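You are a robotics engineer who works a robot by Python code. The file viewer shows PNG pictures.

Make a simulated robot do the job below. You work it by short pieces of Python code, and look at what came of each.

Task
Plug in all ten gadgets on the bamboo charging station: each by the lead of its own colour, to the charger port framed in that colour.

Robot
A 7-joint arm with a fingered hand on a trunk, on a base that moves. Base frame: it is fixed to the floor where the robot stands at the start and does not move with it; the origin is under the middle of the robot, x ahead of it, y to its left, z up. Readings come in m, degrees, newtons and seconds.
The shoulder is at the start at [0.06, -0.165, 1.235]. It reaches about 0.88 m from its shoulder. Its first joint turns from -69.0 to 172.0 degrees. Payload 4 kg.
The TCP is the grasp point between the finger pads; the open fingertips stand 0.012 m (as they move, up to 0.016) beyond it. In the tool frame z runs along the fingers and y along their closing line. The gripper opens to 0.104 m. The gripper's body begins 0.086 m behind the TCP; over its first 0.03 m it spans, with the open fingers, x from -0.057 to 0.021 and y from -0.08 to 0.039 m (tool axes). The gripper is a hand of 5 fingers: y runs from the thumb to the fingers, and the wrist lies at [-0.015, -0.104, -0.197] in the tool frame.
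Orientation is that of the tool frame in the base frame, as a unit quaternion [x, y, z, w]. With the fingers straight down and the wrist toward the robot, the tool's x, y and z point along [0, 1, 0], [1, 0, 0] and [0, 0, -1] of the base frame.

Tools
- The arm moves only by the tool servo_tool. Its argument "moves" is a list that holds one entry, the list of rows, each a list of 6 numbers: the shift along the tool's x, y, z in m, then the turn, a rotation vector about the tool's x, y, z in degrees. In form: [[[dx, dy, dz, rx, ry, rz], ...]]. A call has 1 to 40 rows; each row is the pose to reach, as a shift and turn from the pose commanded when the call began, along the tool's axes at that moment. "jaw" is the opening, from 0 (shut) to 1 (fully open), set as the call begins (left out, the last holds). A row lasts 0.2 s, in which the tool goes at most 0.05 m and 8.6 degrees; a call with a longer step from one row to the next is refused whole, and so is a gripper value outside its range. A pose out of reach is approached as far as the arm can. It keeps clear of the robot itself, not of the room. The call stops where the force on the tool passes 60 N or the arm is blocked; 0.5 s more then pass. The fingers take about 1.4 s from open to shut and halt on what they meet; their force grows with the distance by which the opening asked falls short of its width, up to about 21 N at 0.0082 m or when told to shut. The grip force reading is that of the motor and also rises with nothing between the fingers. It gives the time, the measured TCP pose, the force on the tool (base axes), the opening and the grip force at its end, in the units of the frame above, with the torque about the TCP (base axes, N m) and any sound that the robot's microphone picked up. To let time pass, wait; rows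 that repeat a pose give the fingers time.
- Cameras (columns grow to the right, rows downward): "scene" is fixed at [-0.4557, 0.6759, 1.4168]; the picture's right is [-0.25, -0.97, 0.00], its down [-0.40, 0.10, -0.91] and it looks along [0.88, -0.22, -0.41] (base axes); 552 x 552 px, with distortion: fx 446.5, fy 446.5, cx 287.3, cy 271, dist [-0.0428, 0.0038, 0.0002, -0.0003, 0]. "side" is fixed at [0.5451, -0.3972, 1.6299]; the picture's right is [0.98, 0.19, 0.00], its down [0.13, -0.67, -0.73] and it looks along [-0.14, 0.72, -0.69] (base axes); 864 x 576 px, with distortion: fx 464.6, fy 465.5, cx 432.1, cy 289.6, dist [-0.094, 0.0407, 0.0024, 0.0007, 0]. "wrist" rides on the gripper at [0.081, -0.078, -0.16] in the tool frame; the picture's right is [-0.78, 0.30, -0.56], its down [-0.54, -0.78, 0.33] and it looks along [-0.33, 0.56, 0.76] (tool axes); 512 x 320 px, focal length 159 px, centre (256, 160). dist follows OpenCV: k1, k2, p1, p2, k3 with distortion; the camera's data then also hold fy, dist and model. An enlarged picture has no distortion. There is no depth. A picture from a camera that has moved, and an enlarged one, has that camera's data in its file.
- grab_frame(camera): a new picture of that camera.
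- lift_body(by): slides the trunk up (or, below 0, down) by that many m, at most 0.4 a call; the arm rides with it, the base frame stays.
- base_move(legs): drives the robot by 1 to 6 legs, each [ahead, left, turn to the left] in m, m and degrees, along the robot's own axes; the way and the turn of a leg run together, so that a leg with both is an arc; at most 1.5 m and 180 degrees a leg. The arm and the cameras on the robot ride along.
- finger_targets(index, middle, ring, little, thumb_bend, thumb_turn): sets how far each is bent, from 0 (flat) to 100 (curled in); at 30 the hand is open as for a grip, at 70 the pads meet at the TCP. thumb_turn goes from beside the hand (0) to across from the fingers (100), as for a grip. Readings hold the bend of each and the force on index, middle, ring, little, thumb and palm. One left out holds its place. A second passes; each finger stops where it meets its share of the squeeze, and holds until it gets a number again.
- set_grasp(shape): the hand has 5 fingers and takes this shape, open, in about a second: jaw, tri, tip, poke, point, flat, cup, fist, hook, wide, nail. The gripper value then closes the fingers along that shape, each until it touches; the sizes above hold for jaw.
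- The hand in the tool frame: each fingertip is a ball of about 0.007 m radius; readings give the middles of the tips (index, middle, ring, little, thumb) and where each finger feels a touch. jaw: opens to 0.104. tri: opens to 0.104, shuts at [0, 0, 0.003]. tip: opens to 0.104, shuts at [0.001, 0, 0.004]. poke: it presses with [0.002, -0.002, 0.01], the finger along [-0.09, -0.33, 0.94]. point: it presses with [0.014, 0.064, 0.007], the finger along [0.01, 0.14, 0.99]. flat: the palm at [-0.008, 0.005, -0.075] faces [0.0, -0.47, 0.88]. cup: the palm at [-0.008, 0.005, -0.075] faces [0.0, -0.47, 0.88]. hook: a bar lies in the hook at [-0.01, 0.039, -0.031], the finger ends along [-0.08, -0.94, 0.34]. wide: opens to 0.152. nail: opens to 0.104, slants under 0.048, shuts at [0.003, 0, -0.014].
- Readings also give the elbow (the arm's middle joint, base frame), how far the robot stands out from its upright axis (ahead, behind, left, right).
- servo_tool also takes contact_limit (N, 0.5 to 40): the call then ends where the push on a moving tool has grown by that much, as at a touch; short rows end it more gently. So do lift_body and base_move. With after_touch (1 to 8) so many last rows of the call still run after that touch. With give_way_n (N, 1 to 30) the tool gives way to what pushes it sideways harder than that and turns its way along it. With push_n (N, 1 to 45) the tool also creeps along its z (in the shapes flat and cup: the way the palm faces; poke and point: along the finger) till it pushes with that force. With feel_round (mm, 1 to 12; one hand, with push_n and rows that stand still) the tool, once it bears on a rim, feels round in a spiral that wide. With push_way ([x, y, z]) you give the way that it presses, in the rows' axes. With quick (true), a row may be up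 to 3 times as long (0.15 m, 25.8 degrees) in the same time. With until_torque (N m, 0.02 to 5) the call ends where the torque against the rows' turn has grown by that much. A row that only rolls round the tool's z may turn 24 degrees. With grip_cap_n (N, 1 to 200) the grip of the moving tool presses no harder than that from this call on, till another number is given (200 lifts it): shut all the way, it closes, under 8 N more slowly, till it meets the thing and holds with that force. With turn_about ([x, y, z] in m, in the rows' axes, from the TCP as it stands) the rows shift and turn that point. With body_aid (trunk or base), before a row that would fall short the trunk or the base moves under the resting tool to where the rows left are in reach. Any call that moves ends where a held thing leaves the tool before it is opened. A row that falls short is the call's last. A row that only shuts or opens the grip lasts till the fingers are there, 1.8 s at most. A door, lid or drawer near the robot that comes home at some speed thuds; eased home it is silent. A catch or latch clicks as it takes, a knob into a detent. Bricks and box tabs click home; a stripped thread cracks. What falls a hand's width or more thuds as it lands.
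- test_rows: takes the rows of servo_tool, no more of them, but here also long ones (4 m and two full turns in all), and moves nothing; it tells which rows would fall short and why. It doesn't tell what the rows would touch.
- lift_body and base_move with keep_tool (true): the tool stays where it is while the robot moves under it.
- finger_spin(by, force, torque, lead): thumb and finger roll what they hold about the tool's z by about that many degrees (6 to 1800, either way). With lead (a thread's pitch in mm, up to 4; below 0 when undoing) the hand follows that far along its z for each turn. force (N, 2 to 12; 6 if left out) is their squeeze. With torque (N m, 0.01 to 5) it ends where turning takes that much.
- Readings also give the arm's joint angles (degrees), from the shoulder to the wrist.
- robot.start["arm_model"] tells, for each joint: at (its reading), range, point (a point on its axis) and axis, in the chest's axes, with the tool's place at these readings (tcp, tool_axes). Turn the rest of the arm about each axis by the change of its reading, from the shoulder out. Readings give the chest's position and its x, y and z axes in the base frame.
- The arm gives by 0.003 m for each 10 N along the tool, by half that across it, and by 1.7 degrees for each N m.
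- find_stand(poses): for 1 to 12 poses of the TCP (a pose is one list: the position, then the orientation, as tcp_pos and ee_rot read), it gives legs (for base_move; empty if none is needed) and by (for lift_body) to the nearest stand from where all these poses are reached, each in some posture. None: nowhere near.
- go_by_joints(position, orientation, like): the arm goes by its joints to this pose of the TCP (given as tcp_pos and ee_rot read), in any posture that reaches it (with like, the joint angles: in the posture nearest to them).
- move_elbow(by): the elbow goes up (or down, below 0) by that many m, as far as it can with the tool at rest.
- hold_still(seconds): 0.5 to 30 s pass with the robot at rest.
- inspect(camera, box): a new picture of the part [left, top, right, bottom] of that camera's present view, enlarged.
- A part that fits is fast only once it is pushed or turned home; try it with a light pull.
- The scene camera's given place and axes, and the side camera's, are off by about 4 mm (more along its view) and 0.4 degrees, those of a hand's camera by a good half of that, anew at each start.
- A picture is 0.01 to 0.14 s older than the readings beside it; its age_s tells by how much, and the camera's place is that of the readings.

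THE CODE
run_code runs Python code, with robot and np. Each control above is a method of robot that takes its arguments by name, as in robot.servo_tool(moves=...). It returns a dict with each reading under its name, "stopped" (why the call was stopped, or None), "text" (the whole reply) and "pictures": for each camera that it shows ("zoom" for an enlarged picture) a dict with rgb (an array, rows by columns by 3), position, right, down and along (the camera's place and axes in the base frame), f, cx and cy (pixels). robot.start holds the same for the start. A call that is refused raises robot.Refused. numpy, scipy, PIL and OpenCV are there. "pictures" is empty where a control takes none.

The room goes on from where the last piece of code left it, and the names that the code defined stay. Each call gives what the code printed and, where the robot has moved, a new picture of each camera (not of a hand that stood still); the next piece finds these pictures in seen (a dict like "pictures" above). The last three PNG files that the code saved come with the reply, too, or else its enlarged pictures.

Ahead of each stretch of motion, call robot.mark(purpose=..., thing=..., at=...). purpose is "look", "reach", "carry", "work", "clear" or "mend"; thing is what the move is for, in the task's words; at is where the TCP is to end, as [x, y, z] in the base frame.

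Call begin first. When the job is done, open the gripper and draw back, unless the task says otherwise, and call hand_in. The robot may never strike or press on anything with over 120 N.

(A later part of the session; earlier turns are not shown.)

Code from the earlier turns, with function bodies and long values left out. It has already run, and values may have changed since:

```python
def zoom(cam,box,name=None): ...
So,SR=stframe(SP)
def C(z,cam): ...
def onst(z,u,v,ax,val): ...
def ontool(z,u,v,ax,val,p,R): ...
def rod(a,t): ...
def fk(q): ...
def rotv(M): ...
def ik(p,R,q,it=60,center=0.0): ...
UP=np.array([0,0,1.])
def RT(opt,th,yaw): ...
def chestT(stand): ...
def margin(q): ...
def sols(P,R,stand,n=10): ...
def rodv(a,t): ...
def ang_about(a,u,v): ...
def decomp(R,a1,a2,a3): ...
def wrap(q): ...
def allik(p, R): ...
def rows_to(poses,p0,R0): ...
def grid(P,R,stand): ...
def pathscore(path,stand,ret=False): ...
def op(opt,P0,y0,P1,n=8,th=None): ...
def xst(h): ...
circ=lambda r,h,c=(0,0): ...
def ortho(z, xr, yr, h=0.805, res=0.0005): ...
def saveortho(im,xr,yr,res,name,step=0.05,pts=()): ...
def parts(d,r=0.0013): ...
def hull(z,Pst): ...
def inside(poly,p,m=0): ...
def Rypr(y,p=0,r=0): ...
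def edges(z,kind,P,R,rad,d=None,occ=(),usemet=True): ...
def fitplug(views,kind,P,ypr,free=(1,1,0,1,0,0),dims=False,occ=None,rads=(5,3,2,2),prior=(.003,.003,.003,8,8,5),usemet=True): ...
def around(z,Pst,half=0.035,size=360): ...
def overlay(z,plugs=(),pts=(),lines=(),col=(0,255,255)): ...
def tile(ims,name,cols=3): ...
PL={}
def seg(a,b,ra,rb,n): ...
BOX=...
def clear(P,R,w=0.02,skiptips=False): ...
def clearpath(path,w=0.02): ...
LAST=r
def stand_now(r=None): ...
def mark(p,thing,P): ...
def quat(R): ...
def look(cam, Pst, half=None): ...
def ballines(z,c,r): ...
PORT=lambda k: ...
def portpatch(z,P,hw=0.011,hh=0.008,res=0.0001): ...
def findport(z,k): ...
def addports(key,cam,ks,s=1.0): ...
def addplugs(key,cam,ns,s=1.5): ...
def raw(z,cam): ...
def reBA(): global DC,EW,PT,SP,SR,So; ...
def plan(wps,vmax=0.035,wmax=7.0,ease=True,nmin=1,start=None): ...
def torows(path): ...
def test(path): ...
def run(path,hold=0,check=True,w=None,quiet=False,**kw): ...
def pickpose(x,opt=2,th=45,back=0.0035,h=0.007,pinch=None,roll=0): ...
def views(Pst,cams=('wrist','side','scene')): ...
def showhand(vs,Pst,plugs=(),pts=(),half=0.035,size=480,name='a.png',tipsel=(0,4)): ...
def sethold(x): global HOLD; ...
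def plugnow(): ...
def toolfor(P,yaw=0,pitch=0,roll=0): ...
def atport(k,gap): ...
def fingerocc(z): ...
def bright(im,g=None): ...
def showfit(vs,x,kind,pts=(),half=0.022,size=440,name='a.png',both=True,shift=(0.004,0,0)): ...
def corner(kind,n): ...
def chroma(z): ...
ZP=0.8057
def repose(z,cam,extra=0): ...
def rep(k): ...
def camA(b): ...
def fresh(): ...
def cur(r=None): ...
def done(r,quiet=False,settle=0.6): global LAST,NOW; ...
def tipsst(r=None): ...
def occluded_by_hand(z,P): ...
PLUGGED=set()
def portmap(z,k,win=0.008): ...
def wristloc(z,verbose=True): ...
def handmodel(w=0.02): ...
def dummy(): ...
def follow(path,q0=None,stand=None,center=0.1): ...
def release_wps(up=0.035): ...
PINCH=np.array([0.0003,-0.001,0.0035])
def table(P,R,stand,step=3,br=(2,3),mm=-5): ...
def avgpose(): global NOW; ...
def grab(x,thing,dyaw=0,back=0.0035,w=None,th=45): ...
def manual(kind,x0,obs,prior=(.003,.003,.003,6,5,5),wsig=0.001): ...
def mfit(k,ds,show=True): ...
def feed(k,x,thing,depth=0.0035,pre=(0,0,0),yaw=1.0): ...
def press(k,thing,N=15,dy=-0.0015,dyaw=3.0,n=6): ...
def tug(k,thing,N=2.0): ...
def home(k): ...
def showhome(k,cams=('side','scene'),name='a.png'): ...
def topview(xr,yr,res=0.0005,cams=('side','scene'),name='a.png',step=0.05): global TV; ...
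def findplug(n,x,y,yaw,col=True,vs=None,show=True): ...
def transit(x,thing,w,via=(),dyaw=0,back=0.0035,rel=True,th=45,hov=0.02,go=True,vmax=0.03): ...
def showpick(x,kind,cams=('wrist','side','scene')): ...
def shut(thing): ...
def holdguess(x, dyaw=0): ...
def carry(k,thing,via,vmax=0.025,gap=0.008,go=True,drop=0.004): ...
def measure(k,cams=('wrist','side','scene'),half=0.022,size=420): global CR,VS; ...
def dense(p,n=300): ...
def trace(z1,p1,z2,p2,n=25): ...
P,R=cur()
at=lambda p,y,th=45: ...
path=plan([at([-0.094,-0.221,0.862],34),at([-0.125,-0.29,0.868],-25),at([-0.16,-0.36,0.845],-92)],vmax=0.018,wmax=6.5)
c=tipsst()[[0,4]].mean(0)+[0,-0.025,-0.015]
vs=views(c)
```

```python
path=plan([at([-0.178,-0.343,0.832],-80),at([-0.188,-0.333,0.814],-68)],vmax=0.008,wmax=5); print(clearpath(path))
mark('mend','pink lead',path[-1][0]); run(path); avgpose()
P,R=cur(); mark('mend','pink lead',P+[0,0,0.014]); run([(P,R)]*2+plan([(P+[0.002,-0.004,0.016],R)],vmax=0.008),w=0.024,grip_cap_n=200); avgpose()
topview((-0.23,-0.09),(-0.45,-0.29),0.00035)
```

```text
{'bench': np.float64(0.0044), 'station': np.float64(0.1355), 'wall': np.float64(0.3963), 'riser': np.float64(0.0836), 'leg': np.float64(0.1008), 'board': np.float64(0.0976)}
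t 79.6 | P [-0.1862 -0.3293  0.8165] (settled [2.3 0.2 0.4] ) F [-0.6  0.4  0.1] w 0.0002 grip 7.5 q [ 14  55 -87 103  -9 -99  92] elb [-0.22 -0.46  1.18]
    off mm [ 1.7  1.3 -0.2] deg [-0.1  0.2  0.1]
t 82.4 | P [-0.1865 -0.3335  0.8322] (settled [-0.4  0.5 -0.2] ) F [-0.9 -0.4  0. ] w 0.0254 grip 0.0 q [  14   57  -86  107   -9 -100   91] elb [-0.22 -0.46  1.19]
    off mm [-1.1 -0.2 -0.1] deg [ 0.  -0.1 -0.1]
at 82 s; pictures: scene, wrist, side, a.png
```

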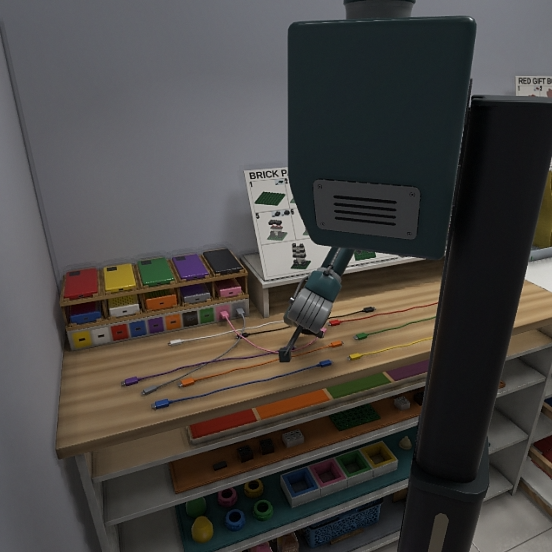

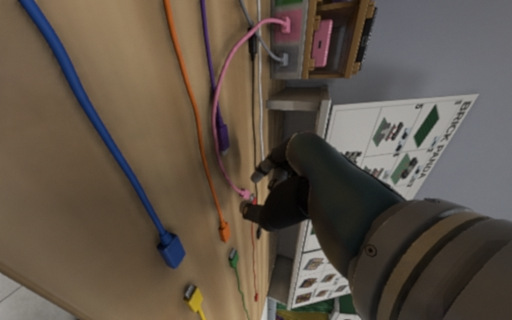

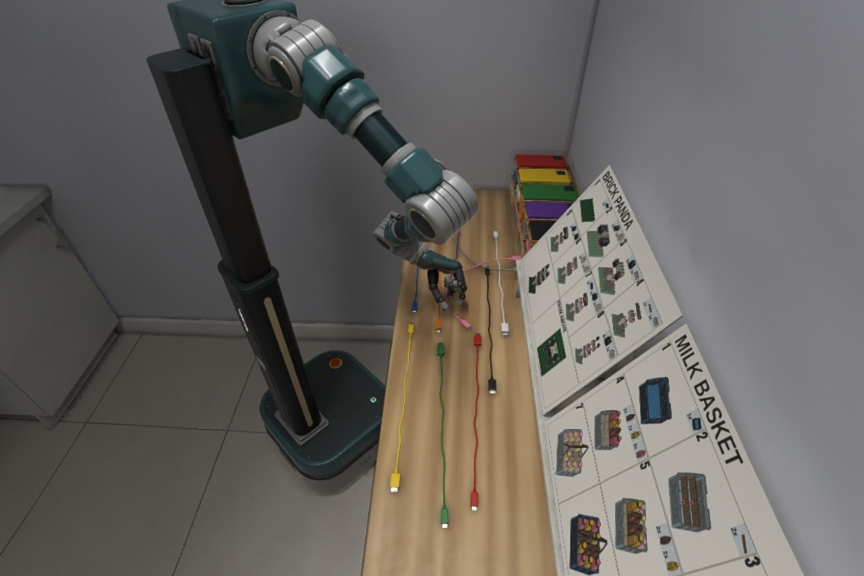

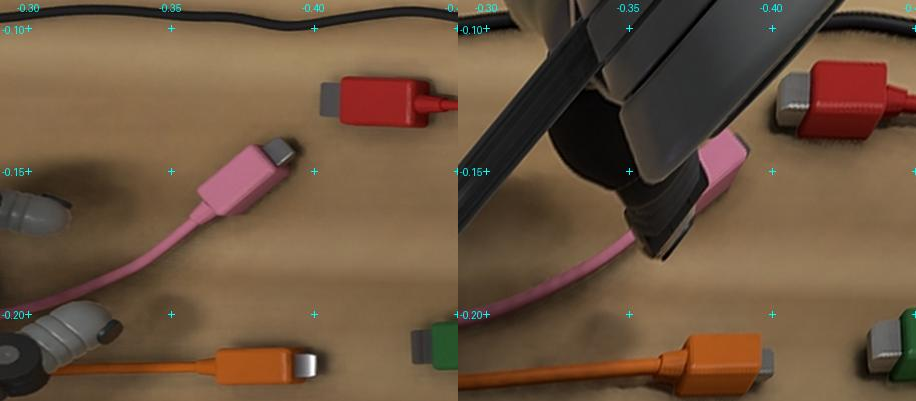

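```python
findplug('pinkS',-0.153,-0.375,-50,vs=TV[:1],show=False)
def grab(x,thing,dyaw=0,back=0.003,w=None,th=45,N=6,roll=2,via=()):
    xp=x.copy(); xp[3]+=dyaw; Pp,Rp=pickpose(xp,h=0.0068,back=back,th=th,roll=roll)
    path=plan(list(via)+[(Pp+[0,0,0.008],Rp),(Pp+[0,0,0.001],Rp)],vmax=0.008,wmax=5)
    mark('reach',thing,Pp); run(path,quiet=True,w=w); avgpose(); print('near:',((cur()[0]-Pp)*1000).round(1),'F',(np.array(LAST['ft_force'])@SR).round(1))
    P,R=cur(); run([(P,R)],hold=2,check=False,quiet=True,push_n=N,push_way=[float(a) for a in -UP@R]); avgpose(); print('down:',((cur()[0]-Pp)*1000).round(1),'F',(np.array(LAST['ft_force'])@SR).round(1),'tips z',tipsst()[[0,4],2],'ff',LAST['finger forces'])
def shut(thing,N=6):
    P,R=cur(); mark('reach',thing,P); run([(P,R)],hold=4,w=0.0,check=False,quiet=True,push_n=N,push_way=[float(a) for a in -UP@R]); avgpose(); T=tipsst()[[0,4]]
    print('shut: grip',LAST['grasp_force'],'ff',LAST['finger forces'],'tips z',T[:,2],'apart',np.linalg.norm(T[0]-T[1]).round(4),'F',(np.array(LAST['ft_force'])@SR).round(1))
Pp,Rp=pickpose(PL['pinkS'],h=0.022)
grab(PL['pinkS'],'pink lead',via=[(Pp,Rp)]); showpick(PL['pinkS'],'S',('wrist','side'))
```

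```text
pinkS [ -0.1532  -0.3747   0.8057 -49.554    0.       0.    ] [46] 0.5
near: [ 1.1 -0.6  1.3] F [-0.6  0.7  0.6]
    mean force: [-0.4, 0.39, 2.02]
down: [ 1.3  0.6 -0.3] F [-0.5  0.5  3.8] tips z [0.8086 0.8089] ff [0.3, 0.1, 0.1, 0.1, 3.7, 0.0]
at 86 s; pictures: scene, wrist, side, a.png
```

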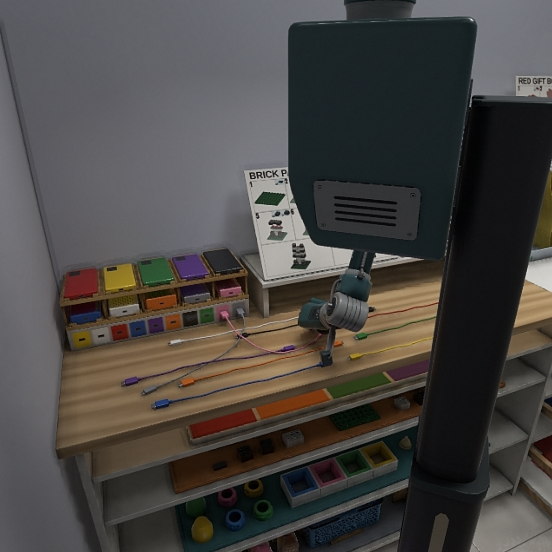

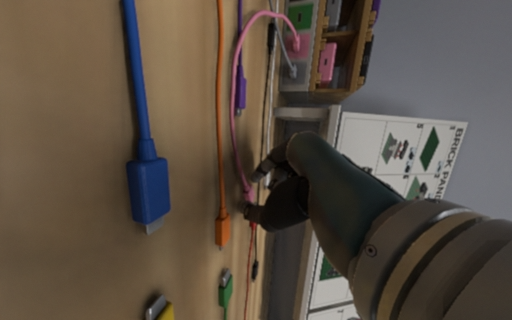

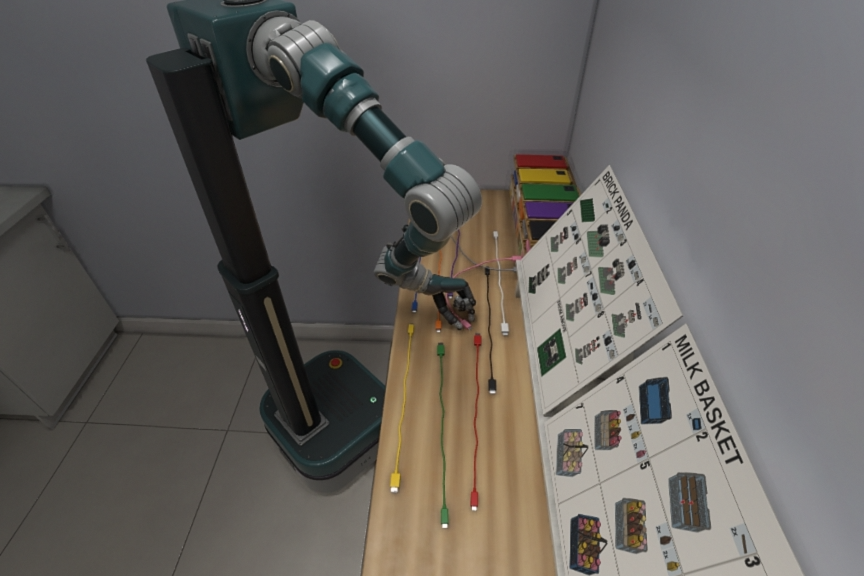

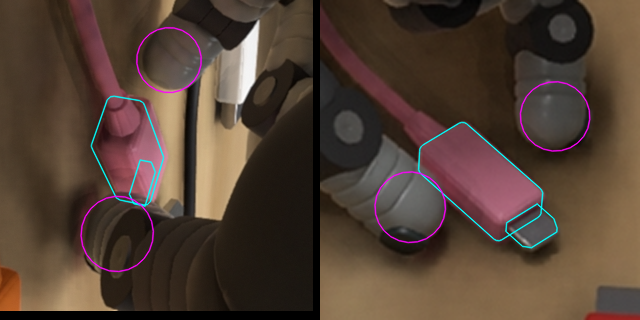

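```python
shut('pink lead'); y=holdguess(PL['pinkS']); print(y,LAST['touch']); vs=views(y[:3],('wrist','side')); showfit(vs,y,'S',shift=(0,0,0),size=400)
P,R=cur(); print([ (np.array(t)@R.T+P).round(4) for t in LAST['touch'] if t is not None])
```

```text
mean force: [0.48, 1.44, 5.93]
shut: grip 21.4 ff [23.8, 0.0, 0.1, 0.0, 19.1, 0.1] tips z [0.8084 0.8104] apart 0.022 F [1.1 1.1 3.8]
[ -0.1498  -0.3718   0.8057 -49.4014   0.       0.    ] [[0.0015, 0.0098, 0.0058], None, None, None, [-0.0006, -0.0051, 0.0028]]
[array([-0.1444, -0.3653,  0.8067]), array([-0.1562, -0.3746,  0.8097])]
at 88 s; pictures: scene, wrist, side, a.png
```

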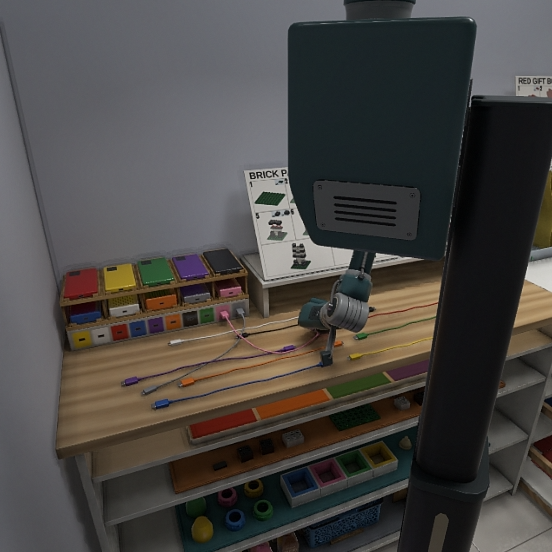

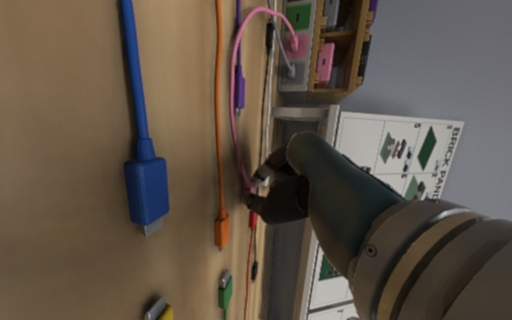

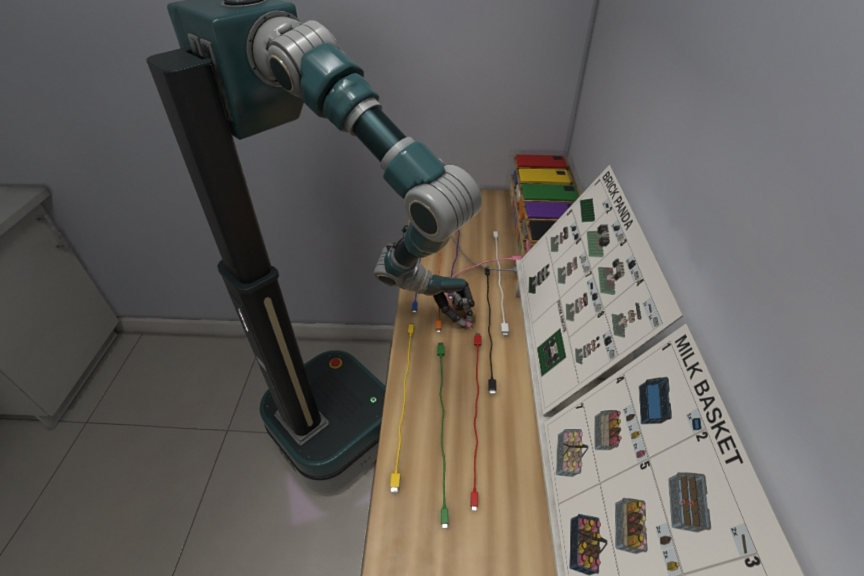

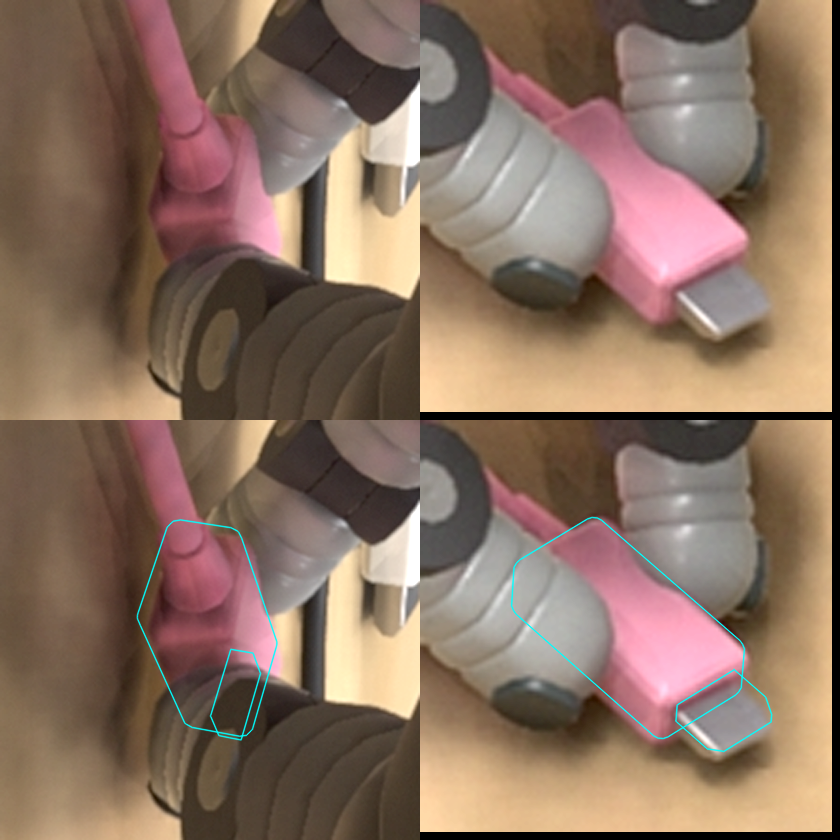

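```python
y[2]+=0.001; sethold(y)
carry('Gpink','pink lead',[([-0.125,-0.31,0.87],-40),([-0.085,-0.215,0.888],-12)],vmax=0.02); measure('Gpink')
```

```text
16 {'bench': 0.0261, 'station': 0.0172, 'wall': 0.3847, 'riser': 0.0313, 'leg': 0.0411, 'board': 0.043} home clear 0.0003
t 91.4 | P [-0.0281 -0.1816  0.8844] (settled [0.  0.5 0.5] ) F [-0.9  1.2  0. ] w 0.007 grip 9.3 q [ 32  73 -91  99 -49 -36  76] elb [-0.17 -0.49  1.29]
    off mm [-0.2 -0.1 -3.1] deg [ 0.1  0.4 -0.2]
   expected [-0.0237 -0.1802  0.8794 -0.1848  0.313   0.0932] port [ 0.0038 -0.1799  0.8828] offsets [0, 429, 858] grip 9.3
at 91 s; pictures: scene, wrist, side, a.png
```

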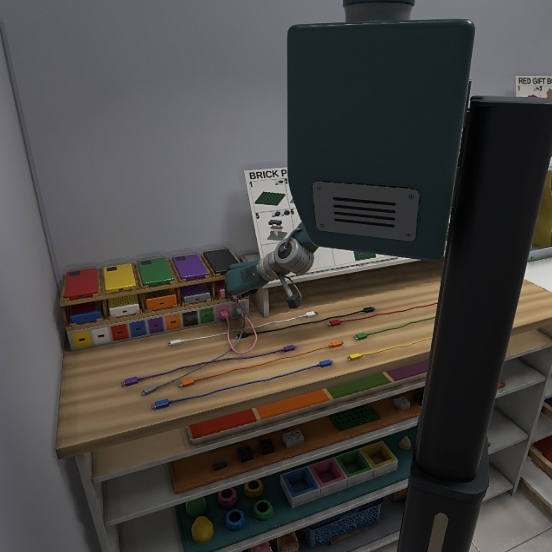

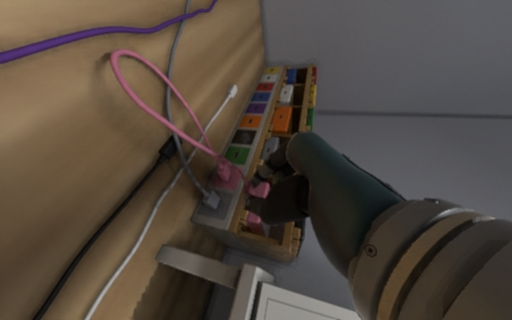

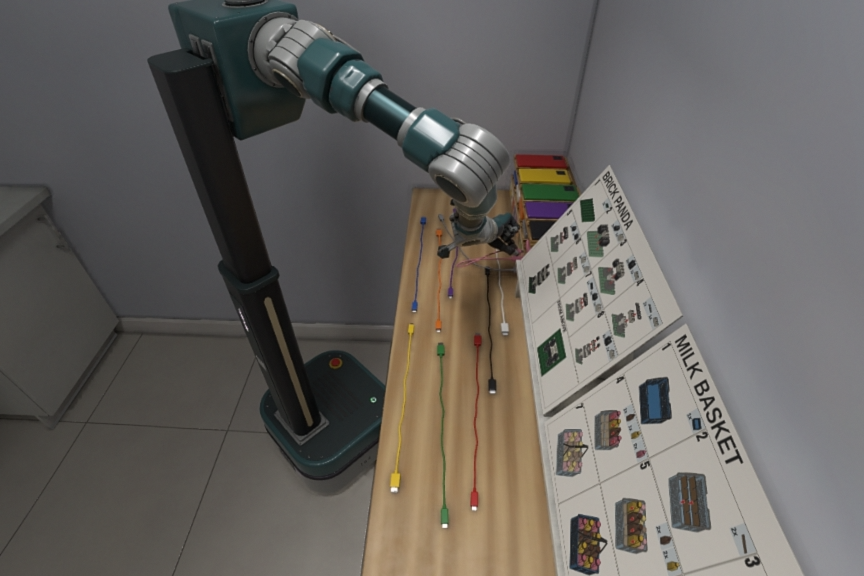

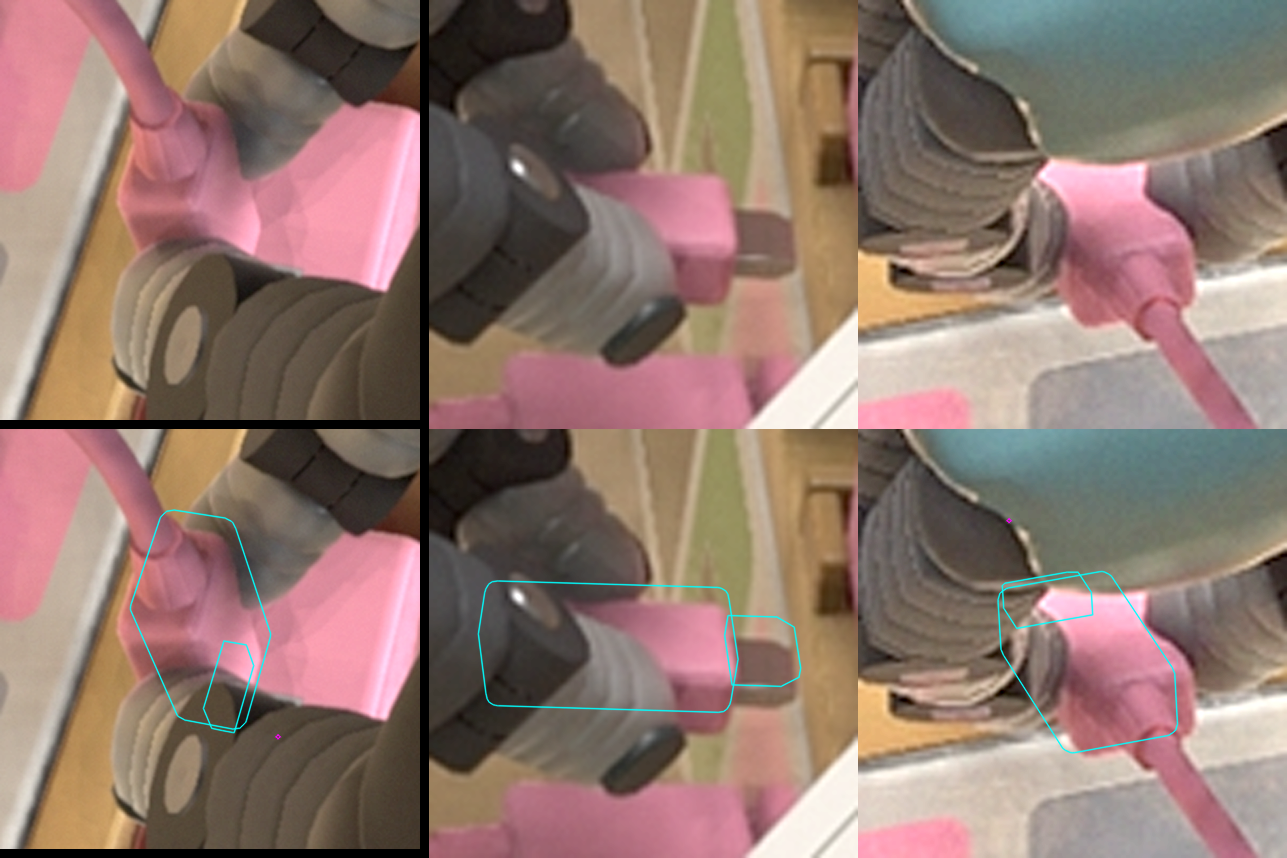

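```python
xm=mfit('Gpink',[dict(rtr=(187,217),rtl=(222,108),rbr=(121,208),ftl=(257,215)),dict(ftl=(295,180),ftr=(304,251),fbr=(294,300),mtl=(360,218)),dict(rtr=(331,239),rbr=(335,299),rbl=(225,323),rtl=(217,266))])
del BOX['station']; BOX['station']=([0,-0.228,0.79],[0.17,0.228,0.871]); BOX['shelf']=([0,-0.228,0.927],[0.17,0.228,0.9425]); BOX['gadgets']=([0.003,-0.228,0.79],[0.17,0.228,0.952])
sethold(xm); P,R=toolfor(home('Gpink')[:3]+[0.002,0,0],4); print({k:round(float(v),4) for k,v in clear(P,R,0.012).items()}); print((tipsst()[[0,4]].mean(0)-xm[:3]))
```

```text
res [ 1.4 -0.5 -0.1  1.2  0.4 -1.6 -1.7  0.7 -0.5 -0.6  0.8 -1.5  0.2  0.1  0.7 -0.  -0.6  0.7 -0.3  1.5  0.8  0.7  1.8 -1.1] wrist shift [-0.1 -0.7  0.3]
   fit [-0.0238 -0.1817  0.8784  0.983   2.6406 -0.6197] tip vs port [-8.3 -1.5 -5.2]
{'bench': 0.0768, 'wall': 0.3847, 'riser': 0.0229, 'leg': 0.0346, 'station': 0.0089, 'shelf': 0.004, 'gadgets': 0.0037, 'board': 0.0332}
[-0.0022  0.0002  0.0029]
at 91 s; pictures: a.png
```

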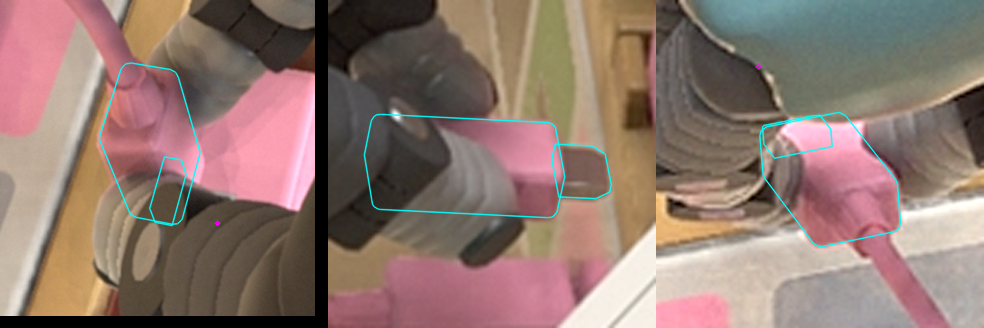

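```python
def showfeed(k,depth,cams=('side','scene')):
    x=np.r_[atport(k,-depth),0,0,0]; showfit([look(c,x[:3]) for c in cams],x,'B' if k[0]=='C' else 'S',[],both=False,size=400)
tip,F=feed('Gpink',xm,'pink lead',depth=0.003); showfeed('Gpink',0.002)
```

```text
feed: F [-2.2 -1.4 -0.6]
   tip vs port mm [ 0.8  0.8 -0.1] (home at 6.8) ypr [1.1 0.2 0.1] ff 13.2 14.3 tq [-0.03 -0.04 -0.04]
at 94 s; pictures: scene, wrist, side, a.png
```

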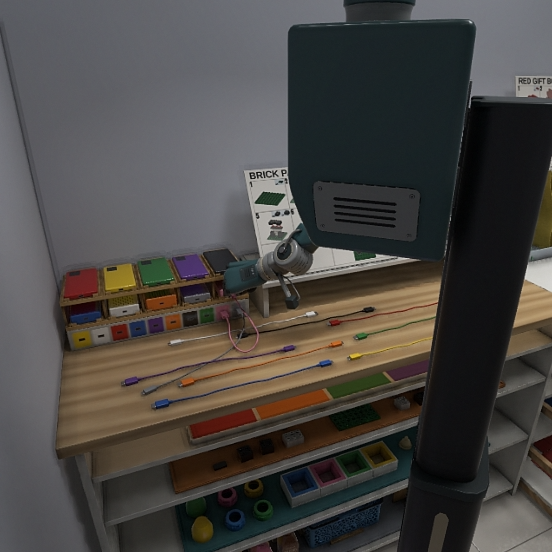

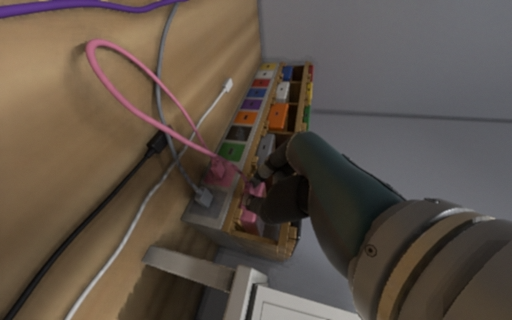

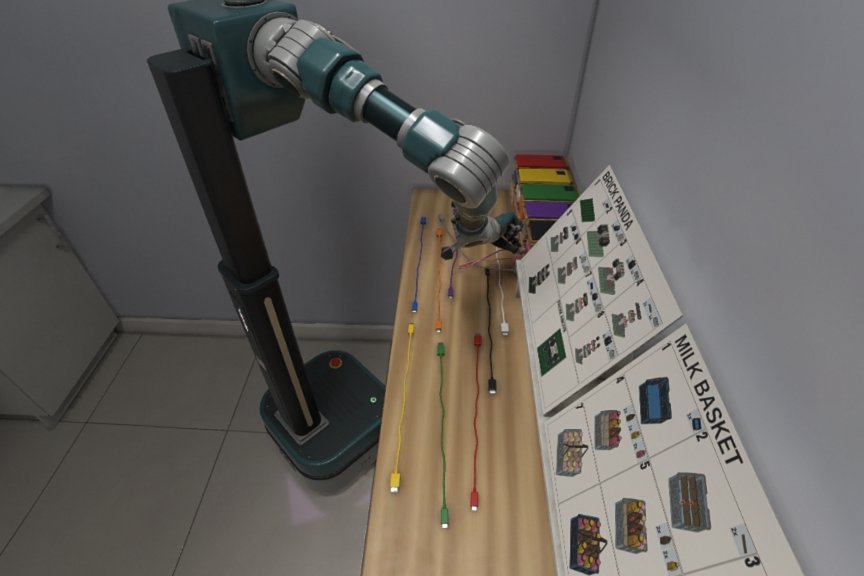

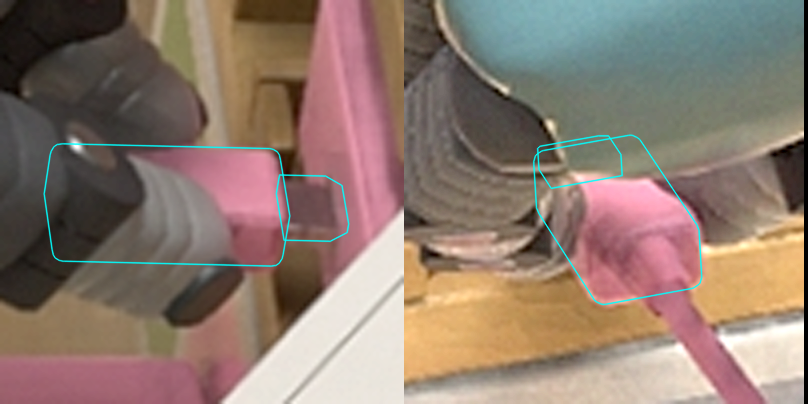

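```python
if press('Gpink','pink lead',N=14,dy=-0.001,n=6): tug('Gpink','pink lead')
print(LAST['finger forces']); showhome('Gpink')
```

```text
mean force: [-9.81, -2.09, 1.45] / heard: snap
   press: F [-11.1  -1.7   0.9]
   tip vs port mm [9.1 2.2 0.8] (home at 6.8) ypr [ 4.4  0.5 -0.1] ff 22.6 23.3 tq [-0.01  0.04 -0.02]
    mean force: [0.35, 0.08, -0.83]
   tug: F [ 3.9  0.  -1.1]
   tip vs port mm [5.3 1.7 0.5] (home at 6.8) ypr [ 3.9 -0.1 -0.3] ff 18.8 19.0 tq [-0.01  0.   -0.06]
[18.8, 0.0, 0.0, 0.0, 19.0, 0.0]
at 97 s; pictures: scene, wrist, side, a.png
```

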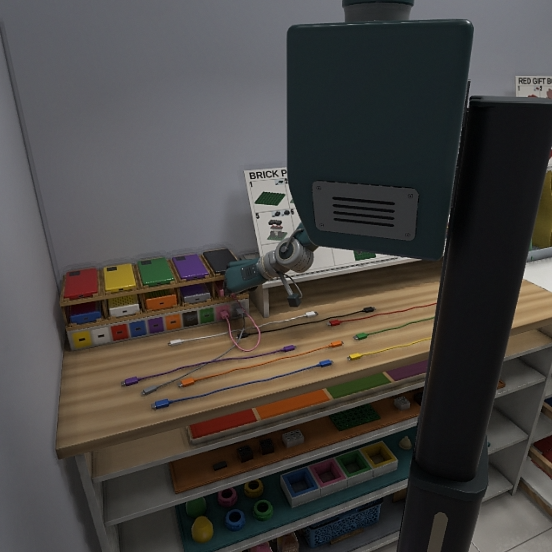

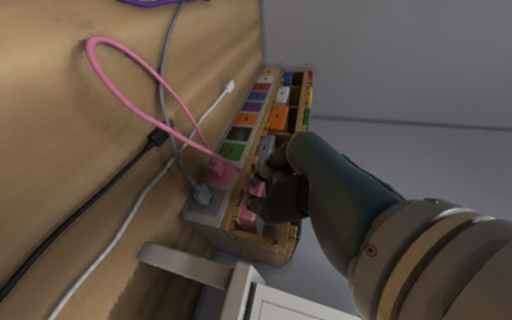

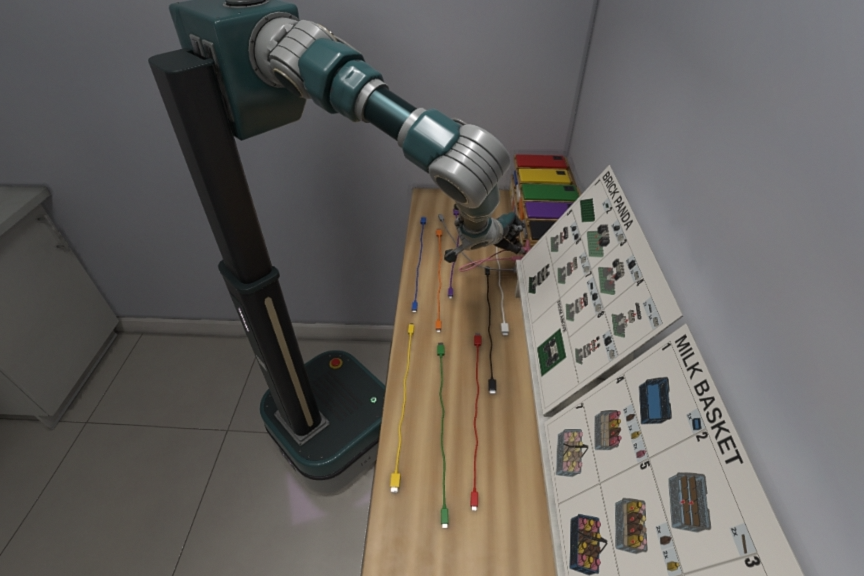

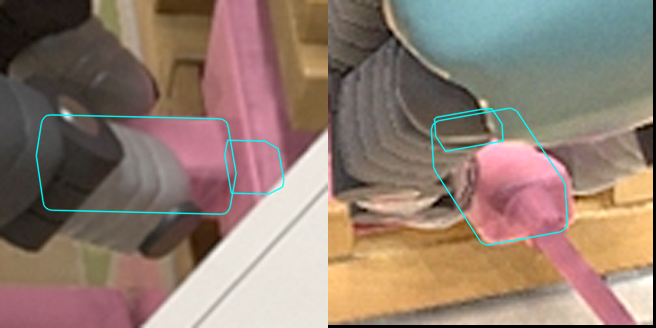

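```python
PLUGGED.add('Gpink')
PL['blackB'][2]=ZP
def release_wps(up=0.035):
    P,R=cur(); return [(P+np.array([-0.016,0,0.016]),R),(P+np.array([-0.04,0,up+0.01]),R)]
p1_=transit(PL['blackB'],'black lead',0.028,via=[at([-0.12,-0.33,0.92],-45)],go=False)
q_=np.radians(follow(p1_)[-1][0])
Pp,Rp=pickpose(PL['blackB'])
hp=plan([at([-0.115,-0.55,0.87],-85),at([-0.125,-0.49,1.04],-30),at([-0.125,-0.37,1.18],50)],start=(Pp,Rp))+plan([at([-0.12,-0.27,1.09],55),at([-0.11,-0.13,0.95],40),at([-0.07,-0.07,0.86],5),at([-0.032,-0.066,0.834],0)],start=at([-0.125,-0.37,1.18],50))
print(clearpath(hp[1:]))
for o in follow(hp,q_)[::3]: print(o)
dummy()
```

```text
21 {'bench': 0.0118, 'wall': 0.3832, 'riser': 0.0187, 'leg': 0.0563, 'station': 0.0576, 'shelf': 0.0345, 'gadgets': 0.037, 'board': 0.0329}
every row is in reach
(array([ 30.,  74., -89., 100., -54., -36.,  76.]), True, array([-0.17, -0.49,  1.29]))
(array([ 29.,  77., -89., 115., -38., -52.,  64.]), True, array([-0.18, -0.51,  1.3 ]))
(array([ 23.,  76., -89., 122., -30., -74.,  68.]), True, array([-0.18, -0.51,  1.29]))
(array([ 18.,  77., -88., 122., -20., -85.,  79.]), True, array([-0.19, -0.52,  1.3 ]))
(array([ 13.,  80., -86., 116., -10., -85.,  93.]), True, array([-0.19, -0.53,  1.31]))
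(array([ 10.,  79., -85., 103.,   3., -79., 103.]), True, array([-0.19, -0.53,  1.31]))
(array([  9.,  74., -84.,  92.,   8., -75., 106.]), True, array([-0.2 , -0.52,  1.27]))
{'bench': np.float64(0.0244), 'wall': np.float64(0.267), 'riser': np.float64(0.0341), 'leg': np.float64(0.1308), 'station': np.float64(0.0244), 'shelf': np.float64(0.0332), 'gadgets': np.float64(0.0261), 'board': np.float64(0.0491)}
(array([  8.,  75., -85.,  93.,   6., -75., 107.]), True, array([-0.2 , -0.53,  1.28]))
(array([  4.,  90., -88., 113., -10., -77., 109.]), True, array([-0.2 , -0.55,  1.36]))
(array([ -1., 101., -91., 125., -32., -76., 108.]), True, array([-0.2 , -0.55,  1.43]))
(array([ -5., 112., -94., 130., -55., -72., 110.]), True, array([-0.2 , -0.53,  1.49]))
(array([ -9., 121., -95., 129., -79., -69., 116.]), True, array([-0.21, -0.51,  1.54]))
(array([ -12.,  129.,  -92.,  126., -100.,  -70.,  123.]), True, array([-0.22, -0.48,  1.58]))
(array([ -16.,  135.,  -86.,  121., -118.,  -73.,  128.]), True, array([-0.22, -0.44,  1.61]))
(array([ -18.,  139.,  -78.,  116., -131.,  -77.,  131.]), True, array([-0.22, -0.42,  1.62]))
(array([ -20.,  136.,  -69.,  117., -131.,  -70.,  131.]), True, array([-0.2 , -0.43,  1.6 ]))
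(array([ -27.,  126.,  -50.,  116., -128.,  -53.,  131.]), True, array([-0.17, -0.44,  1.55]))
(array([ -39.,  106.,  -23.,  115., -122.,  -27.,  128.]), True, array([-0.16, -0.49,  1.44]))
(array([-66., 125.,   2., 111., -75., -45., 101.]), np.False_, array([-0.11, -0.37,  1.45]))
(array([-66., 146.,   2., 112., -40., -69., 102.]), np.False_, array([-0.13, -0.25,  1.48]))
(array([-66., 147.,   6., 105., -25., -72., 108.]), np.False_, array([-0.13, -0.25,  1.49]))
at 97 s; pictures: scene, wrist, side, a.png
```

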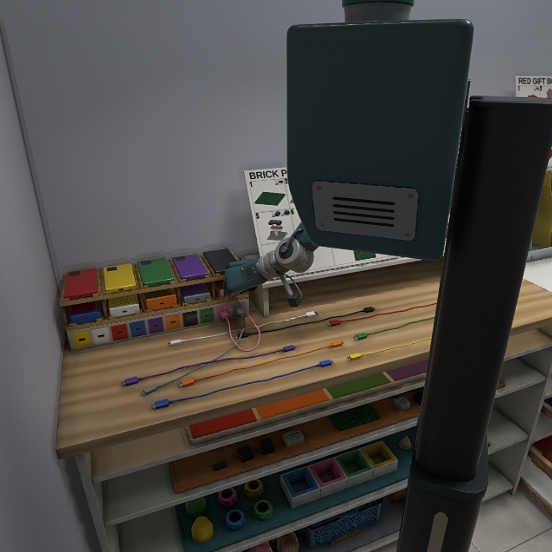

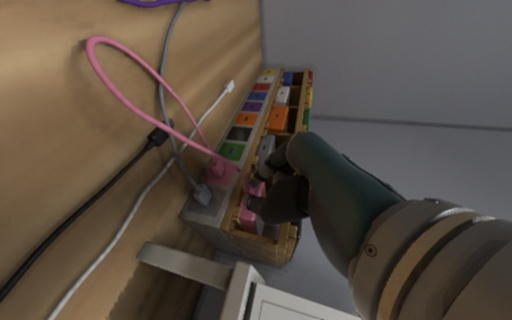

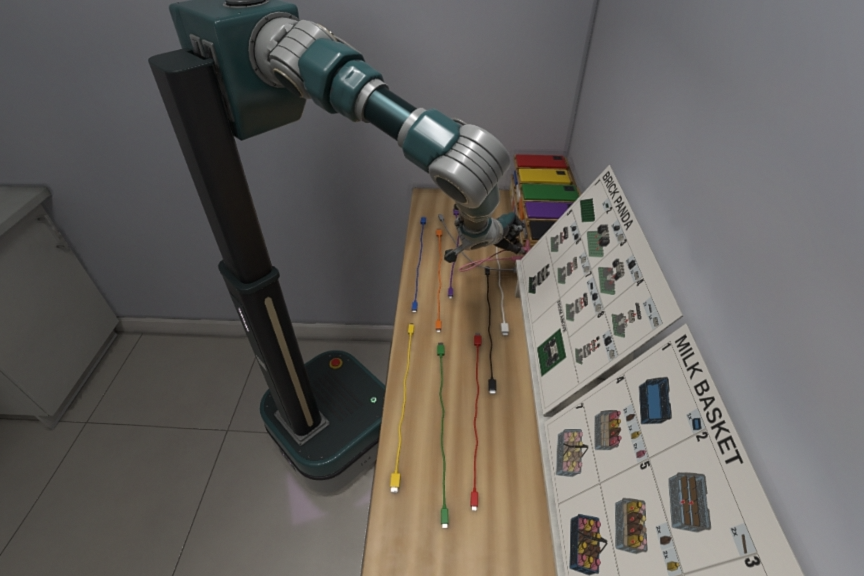

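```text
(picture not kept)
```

```python
hp=plan([at([-0.11,-0.56,0.85],-88),at([-0.115,-0.63,0.97],-50),at([-0.10,-0.50,1.0],0),at([-0.09,-0.25,0.99],25),at([-0.085,-0.06,0.93],15),at([-0.06,-0.06,0.86],5),at([-0.032,-0.066,0.834],0)],start=(Pp,Rp),vmax=0.045,wmax=8)
print(clearpath(hp[1:]),test(p1_[::2]+hp))
for o in follow(hp,q_,center=0.02)[::3]: print(o)
transit(PL['blackB'],'black lead',0.028,via=[at([-0.12,-0.33,0.92],-45)])
grab(PL['blackB'],'black lead',roll=3); showpick(PL['blackB'],'B',('wrist','side')); showhome('Gpink',name='b.png')
```

```text
Traceback (most recent call last):
  File "code71", line 3, in <module>
    print(clearpath(hp[1:]),test(p1_[::2]+hp))
                            ~~~~^^^^^^^^^^^^^
  File "code24", line 19, in test
    t=robot.test_rows(moves=[torows(path)])['text']; return t.split('\nfingertips')[0]
      ~~~~~~~~~~~~~~~^^^^^^^^^^^^^^^^^^^^^^
Refused: the rows must be a list of 1 to 40 entries
at 97 s; pictures: none, as the robot has not moved
```

```python
print(clearpath(hp[1:]),test(p1_[::3]+hp[::2]+hp[-1:]))
for o in follow(hp,q_,center=0.02)[::3]: print(o)
transit(PL['blackB'],'black lead',0.028,via=[at([-0.12,-0.33,0.92],-45)])
grab(PL['blackB'],'black lead',roll=3); showpick(PL['blackB'],'B',('wrist','side')); showhome('Gpink',name='b.png')
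```

```text
{'bench': np.float64(0.0244), 'wall': np.float64(0.2626), 'riser': np.float64(0.032), 'leg': np.float64(0.1008), 'station': np.float64(0.0244), 'shelf': np.float64(0.0332), 'gadgets': np.float64(0.0261), 'board': np.float64(0.047)} every row is in reach
(array([  8.,  75., -85.,  93.,   6., -74., 108.]), True, array([-0.2 , -0.53,  1.28]))
(array([  1.,  91., -91., 108., -15., -72., 116.]), True, array([-0.2 , -0.55,  1.38]))
(array([ -7., 100., -99., 109., -43., -72., 128.]), True, array([-0.2 , -0.55,  1.43]))
(array([ -10.,  102., -101.,  106.,  -63.,  -76.,  129.]), True, array([-0.2 , -0.54,  1.44]))
(array([-11., 105., -98., 106., -80., -74., 124.]), True, array([-0.2 , -0.54,  1.45]))
(array([-10., 107., -90., 108., -93., -66., 119.]), True, array([-0.19, -0.53,  1.47]))
(array([ -7., 107., -77., 115., -95., -49., 112.]), True, array([-0.19, -0.53,  1.47]))
(array([ -1.,  99., -62., 117., -91., -26., 102.]), True, array([-0.19, -0.54,  1.42]))
(array([ 13.,  75., -58., 115., -20., -23.,  28.]), True, array([-0.19, -0.51,  1.29]))
(array([ 15.,  59., -59., 102., -20., -30.,  25.]), True, array([-0.2 , -0.46,  1.2 ]))
(array([ 14.,  49., -55.,  86., -27., -29.,  32.]), True, array([-0.22, -0.43,  1.16]))
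21 {'bench': 0.0118, 'wall': 0.3832, 'riser': 0.0187, 'leg': 0.0563, 'station': 0.0576, 'shelf': 0.0345, 'gadgets': 0.037, 'board': 0.0329}
t 103.5 | P [-0.097  -0.5389  0.8238] (settled [ 1.7 -1.7  0.6] ) F [ 0.5  0.3 -1.1] w 0.0289 grip 0.1 q [ 15  75 -91  92   9 -74 108] elb [-0.2  -0.51  1.28]
    off mm [-0.2 -1.7 -0.3] deg [0.2 0.2 0.2]
near: [-1.1  0.2  0.9] F [-0.9  0.7 -0.2]
    mean force: [-0.18, 0.75, 3.87]
down: [-0.5  1.2  0.3] F [-0.5  2.3  6. ] tips z [0.8091 0.8098] ff [0.0, 0.0, 0.0, 0.1, 5.9, 0.1]
at 106 s; pictures: scene, wrist, side, a.png, b.png
```

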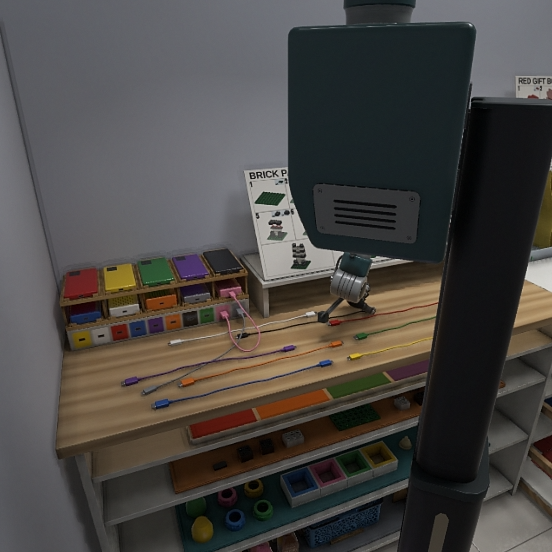

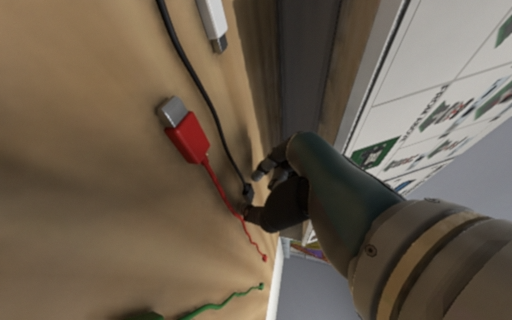

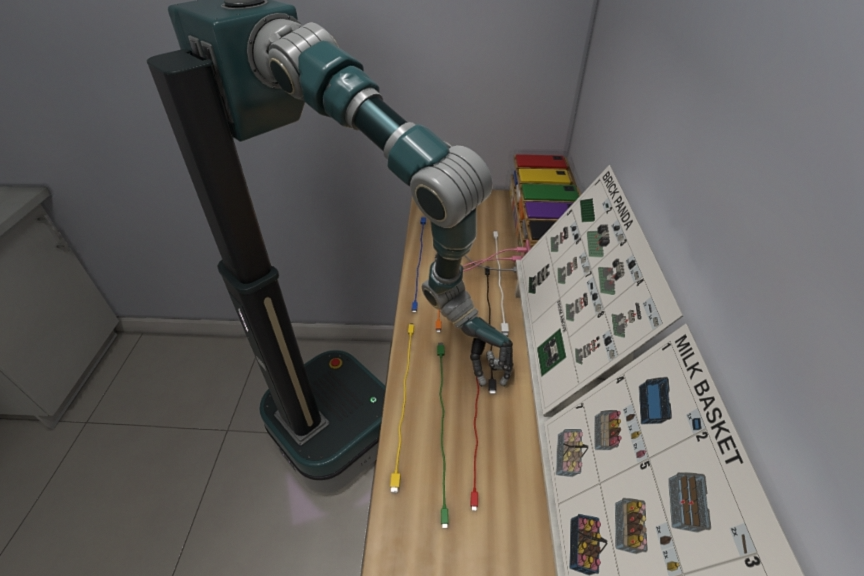

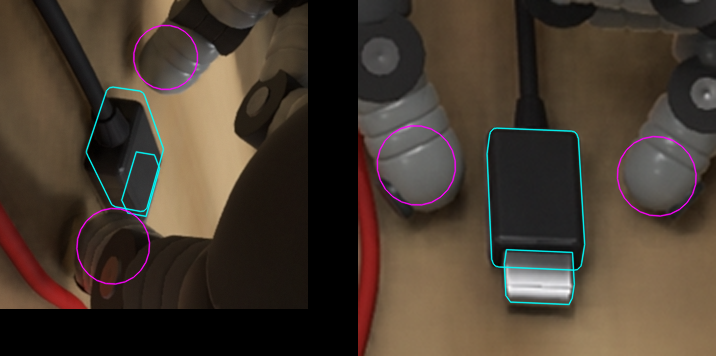

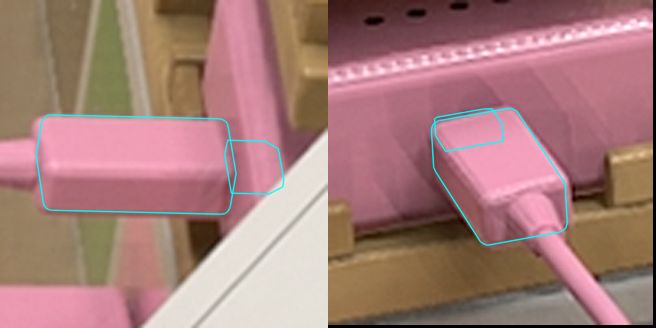

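```python
shut('black lead'); y=holdguess(PL['blackB']); print(y); vs=views(y[:3],('wrist','side')); showfit(vs,y,'B',shift=(0,0,0),size=360,both=False)
```

```text
mean force: [0.06, -0.53, 5.94]
shut: grip 21.2 ff [25.5, 0.0, 0.0, 0.0, 20.3, 0.0] tips z [0.8072 0.8102] apart 0.0262 F [-0.9 -0.3  5.4]
[ -0.0962  -0.547    0.8057 -90.4361   0.       0.    ]
at 108 s; pictures: scene, wrist, side, a.png
```

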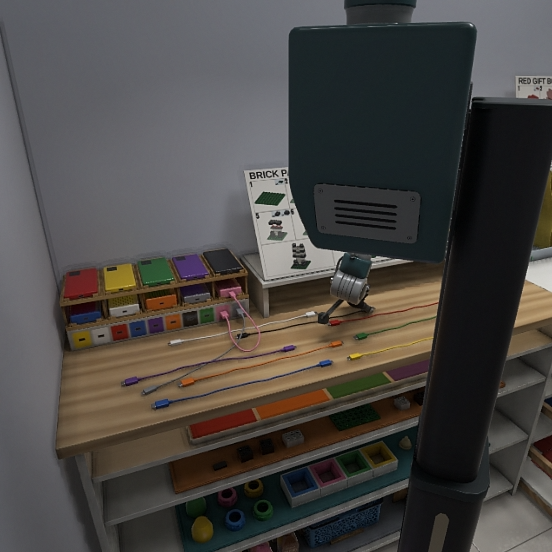

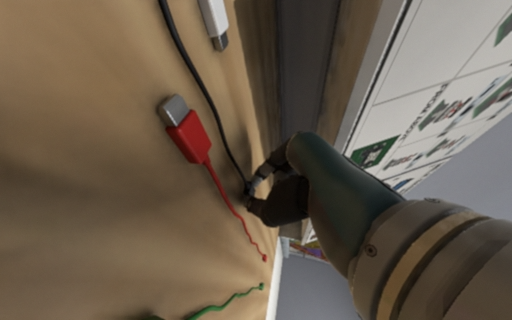

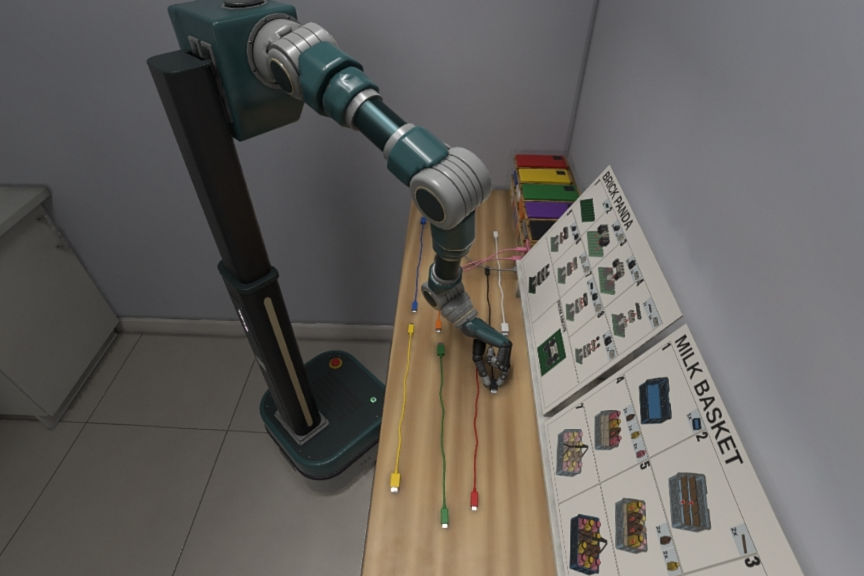

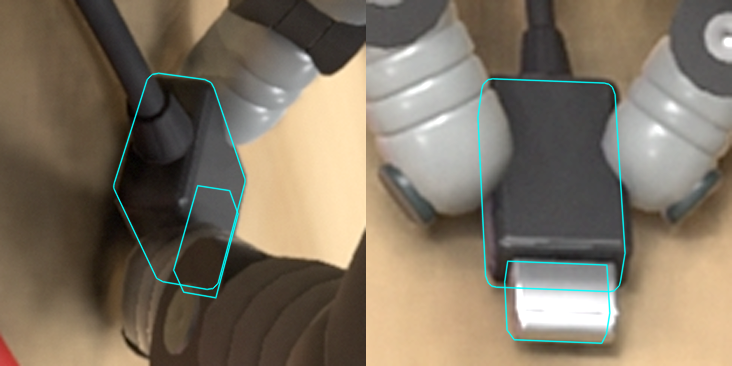

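```python
x0=plugnow()
path=plan([toolfor(x0[:3]+[-0.004,0,0.025],x0[3]),toolfor([-0.115,-0.645,0.96],-55),toolfor([-0.10,-0.56,1.0],-10),toolfor([-0.09,-0.36,1.0],22)],vmax=0.028,wmax=6); print(len(path),clearpath(path[1:]))
mark('carry','black lead',path[-1][0]); run(path); avgpose()
a=look('scene',[-0.1,-0.35,0.88]); b=C(zoom('side',[400,250,580,370]),'side'); tile([a['rgb'],b['rgb']],'a.png')
```

```text
23 {'bench': np.float64(0.0382), 'wall': np.float64(0.5741), 'riser': np.float64(0.0284), 'leg': np.float64(0.1374), 'station': np.float64(0.1939), 'shelf': np.float64(0.1569), 'gadgets': np.float64(0.1556), 'board': np.float64(0.0438)}
t 113.4 | P [-0.094  -0.3618  1.0043] (settled [0.4 2.  1.3] ) F [-0.1  0.  -0.6] w 0.0115 grip 9.3 q [  -2  106  -81  108 -111  -51  125] elb [-0.21 -0.53  1.46]
    off mm [ 0.6  0.5 -0.1] deg [ 0.1  0.3 -0.2]
at 114 s; pictures: scene, wrist, side, a.png
```

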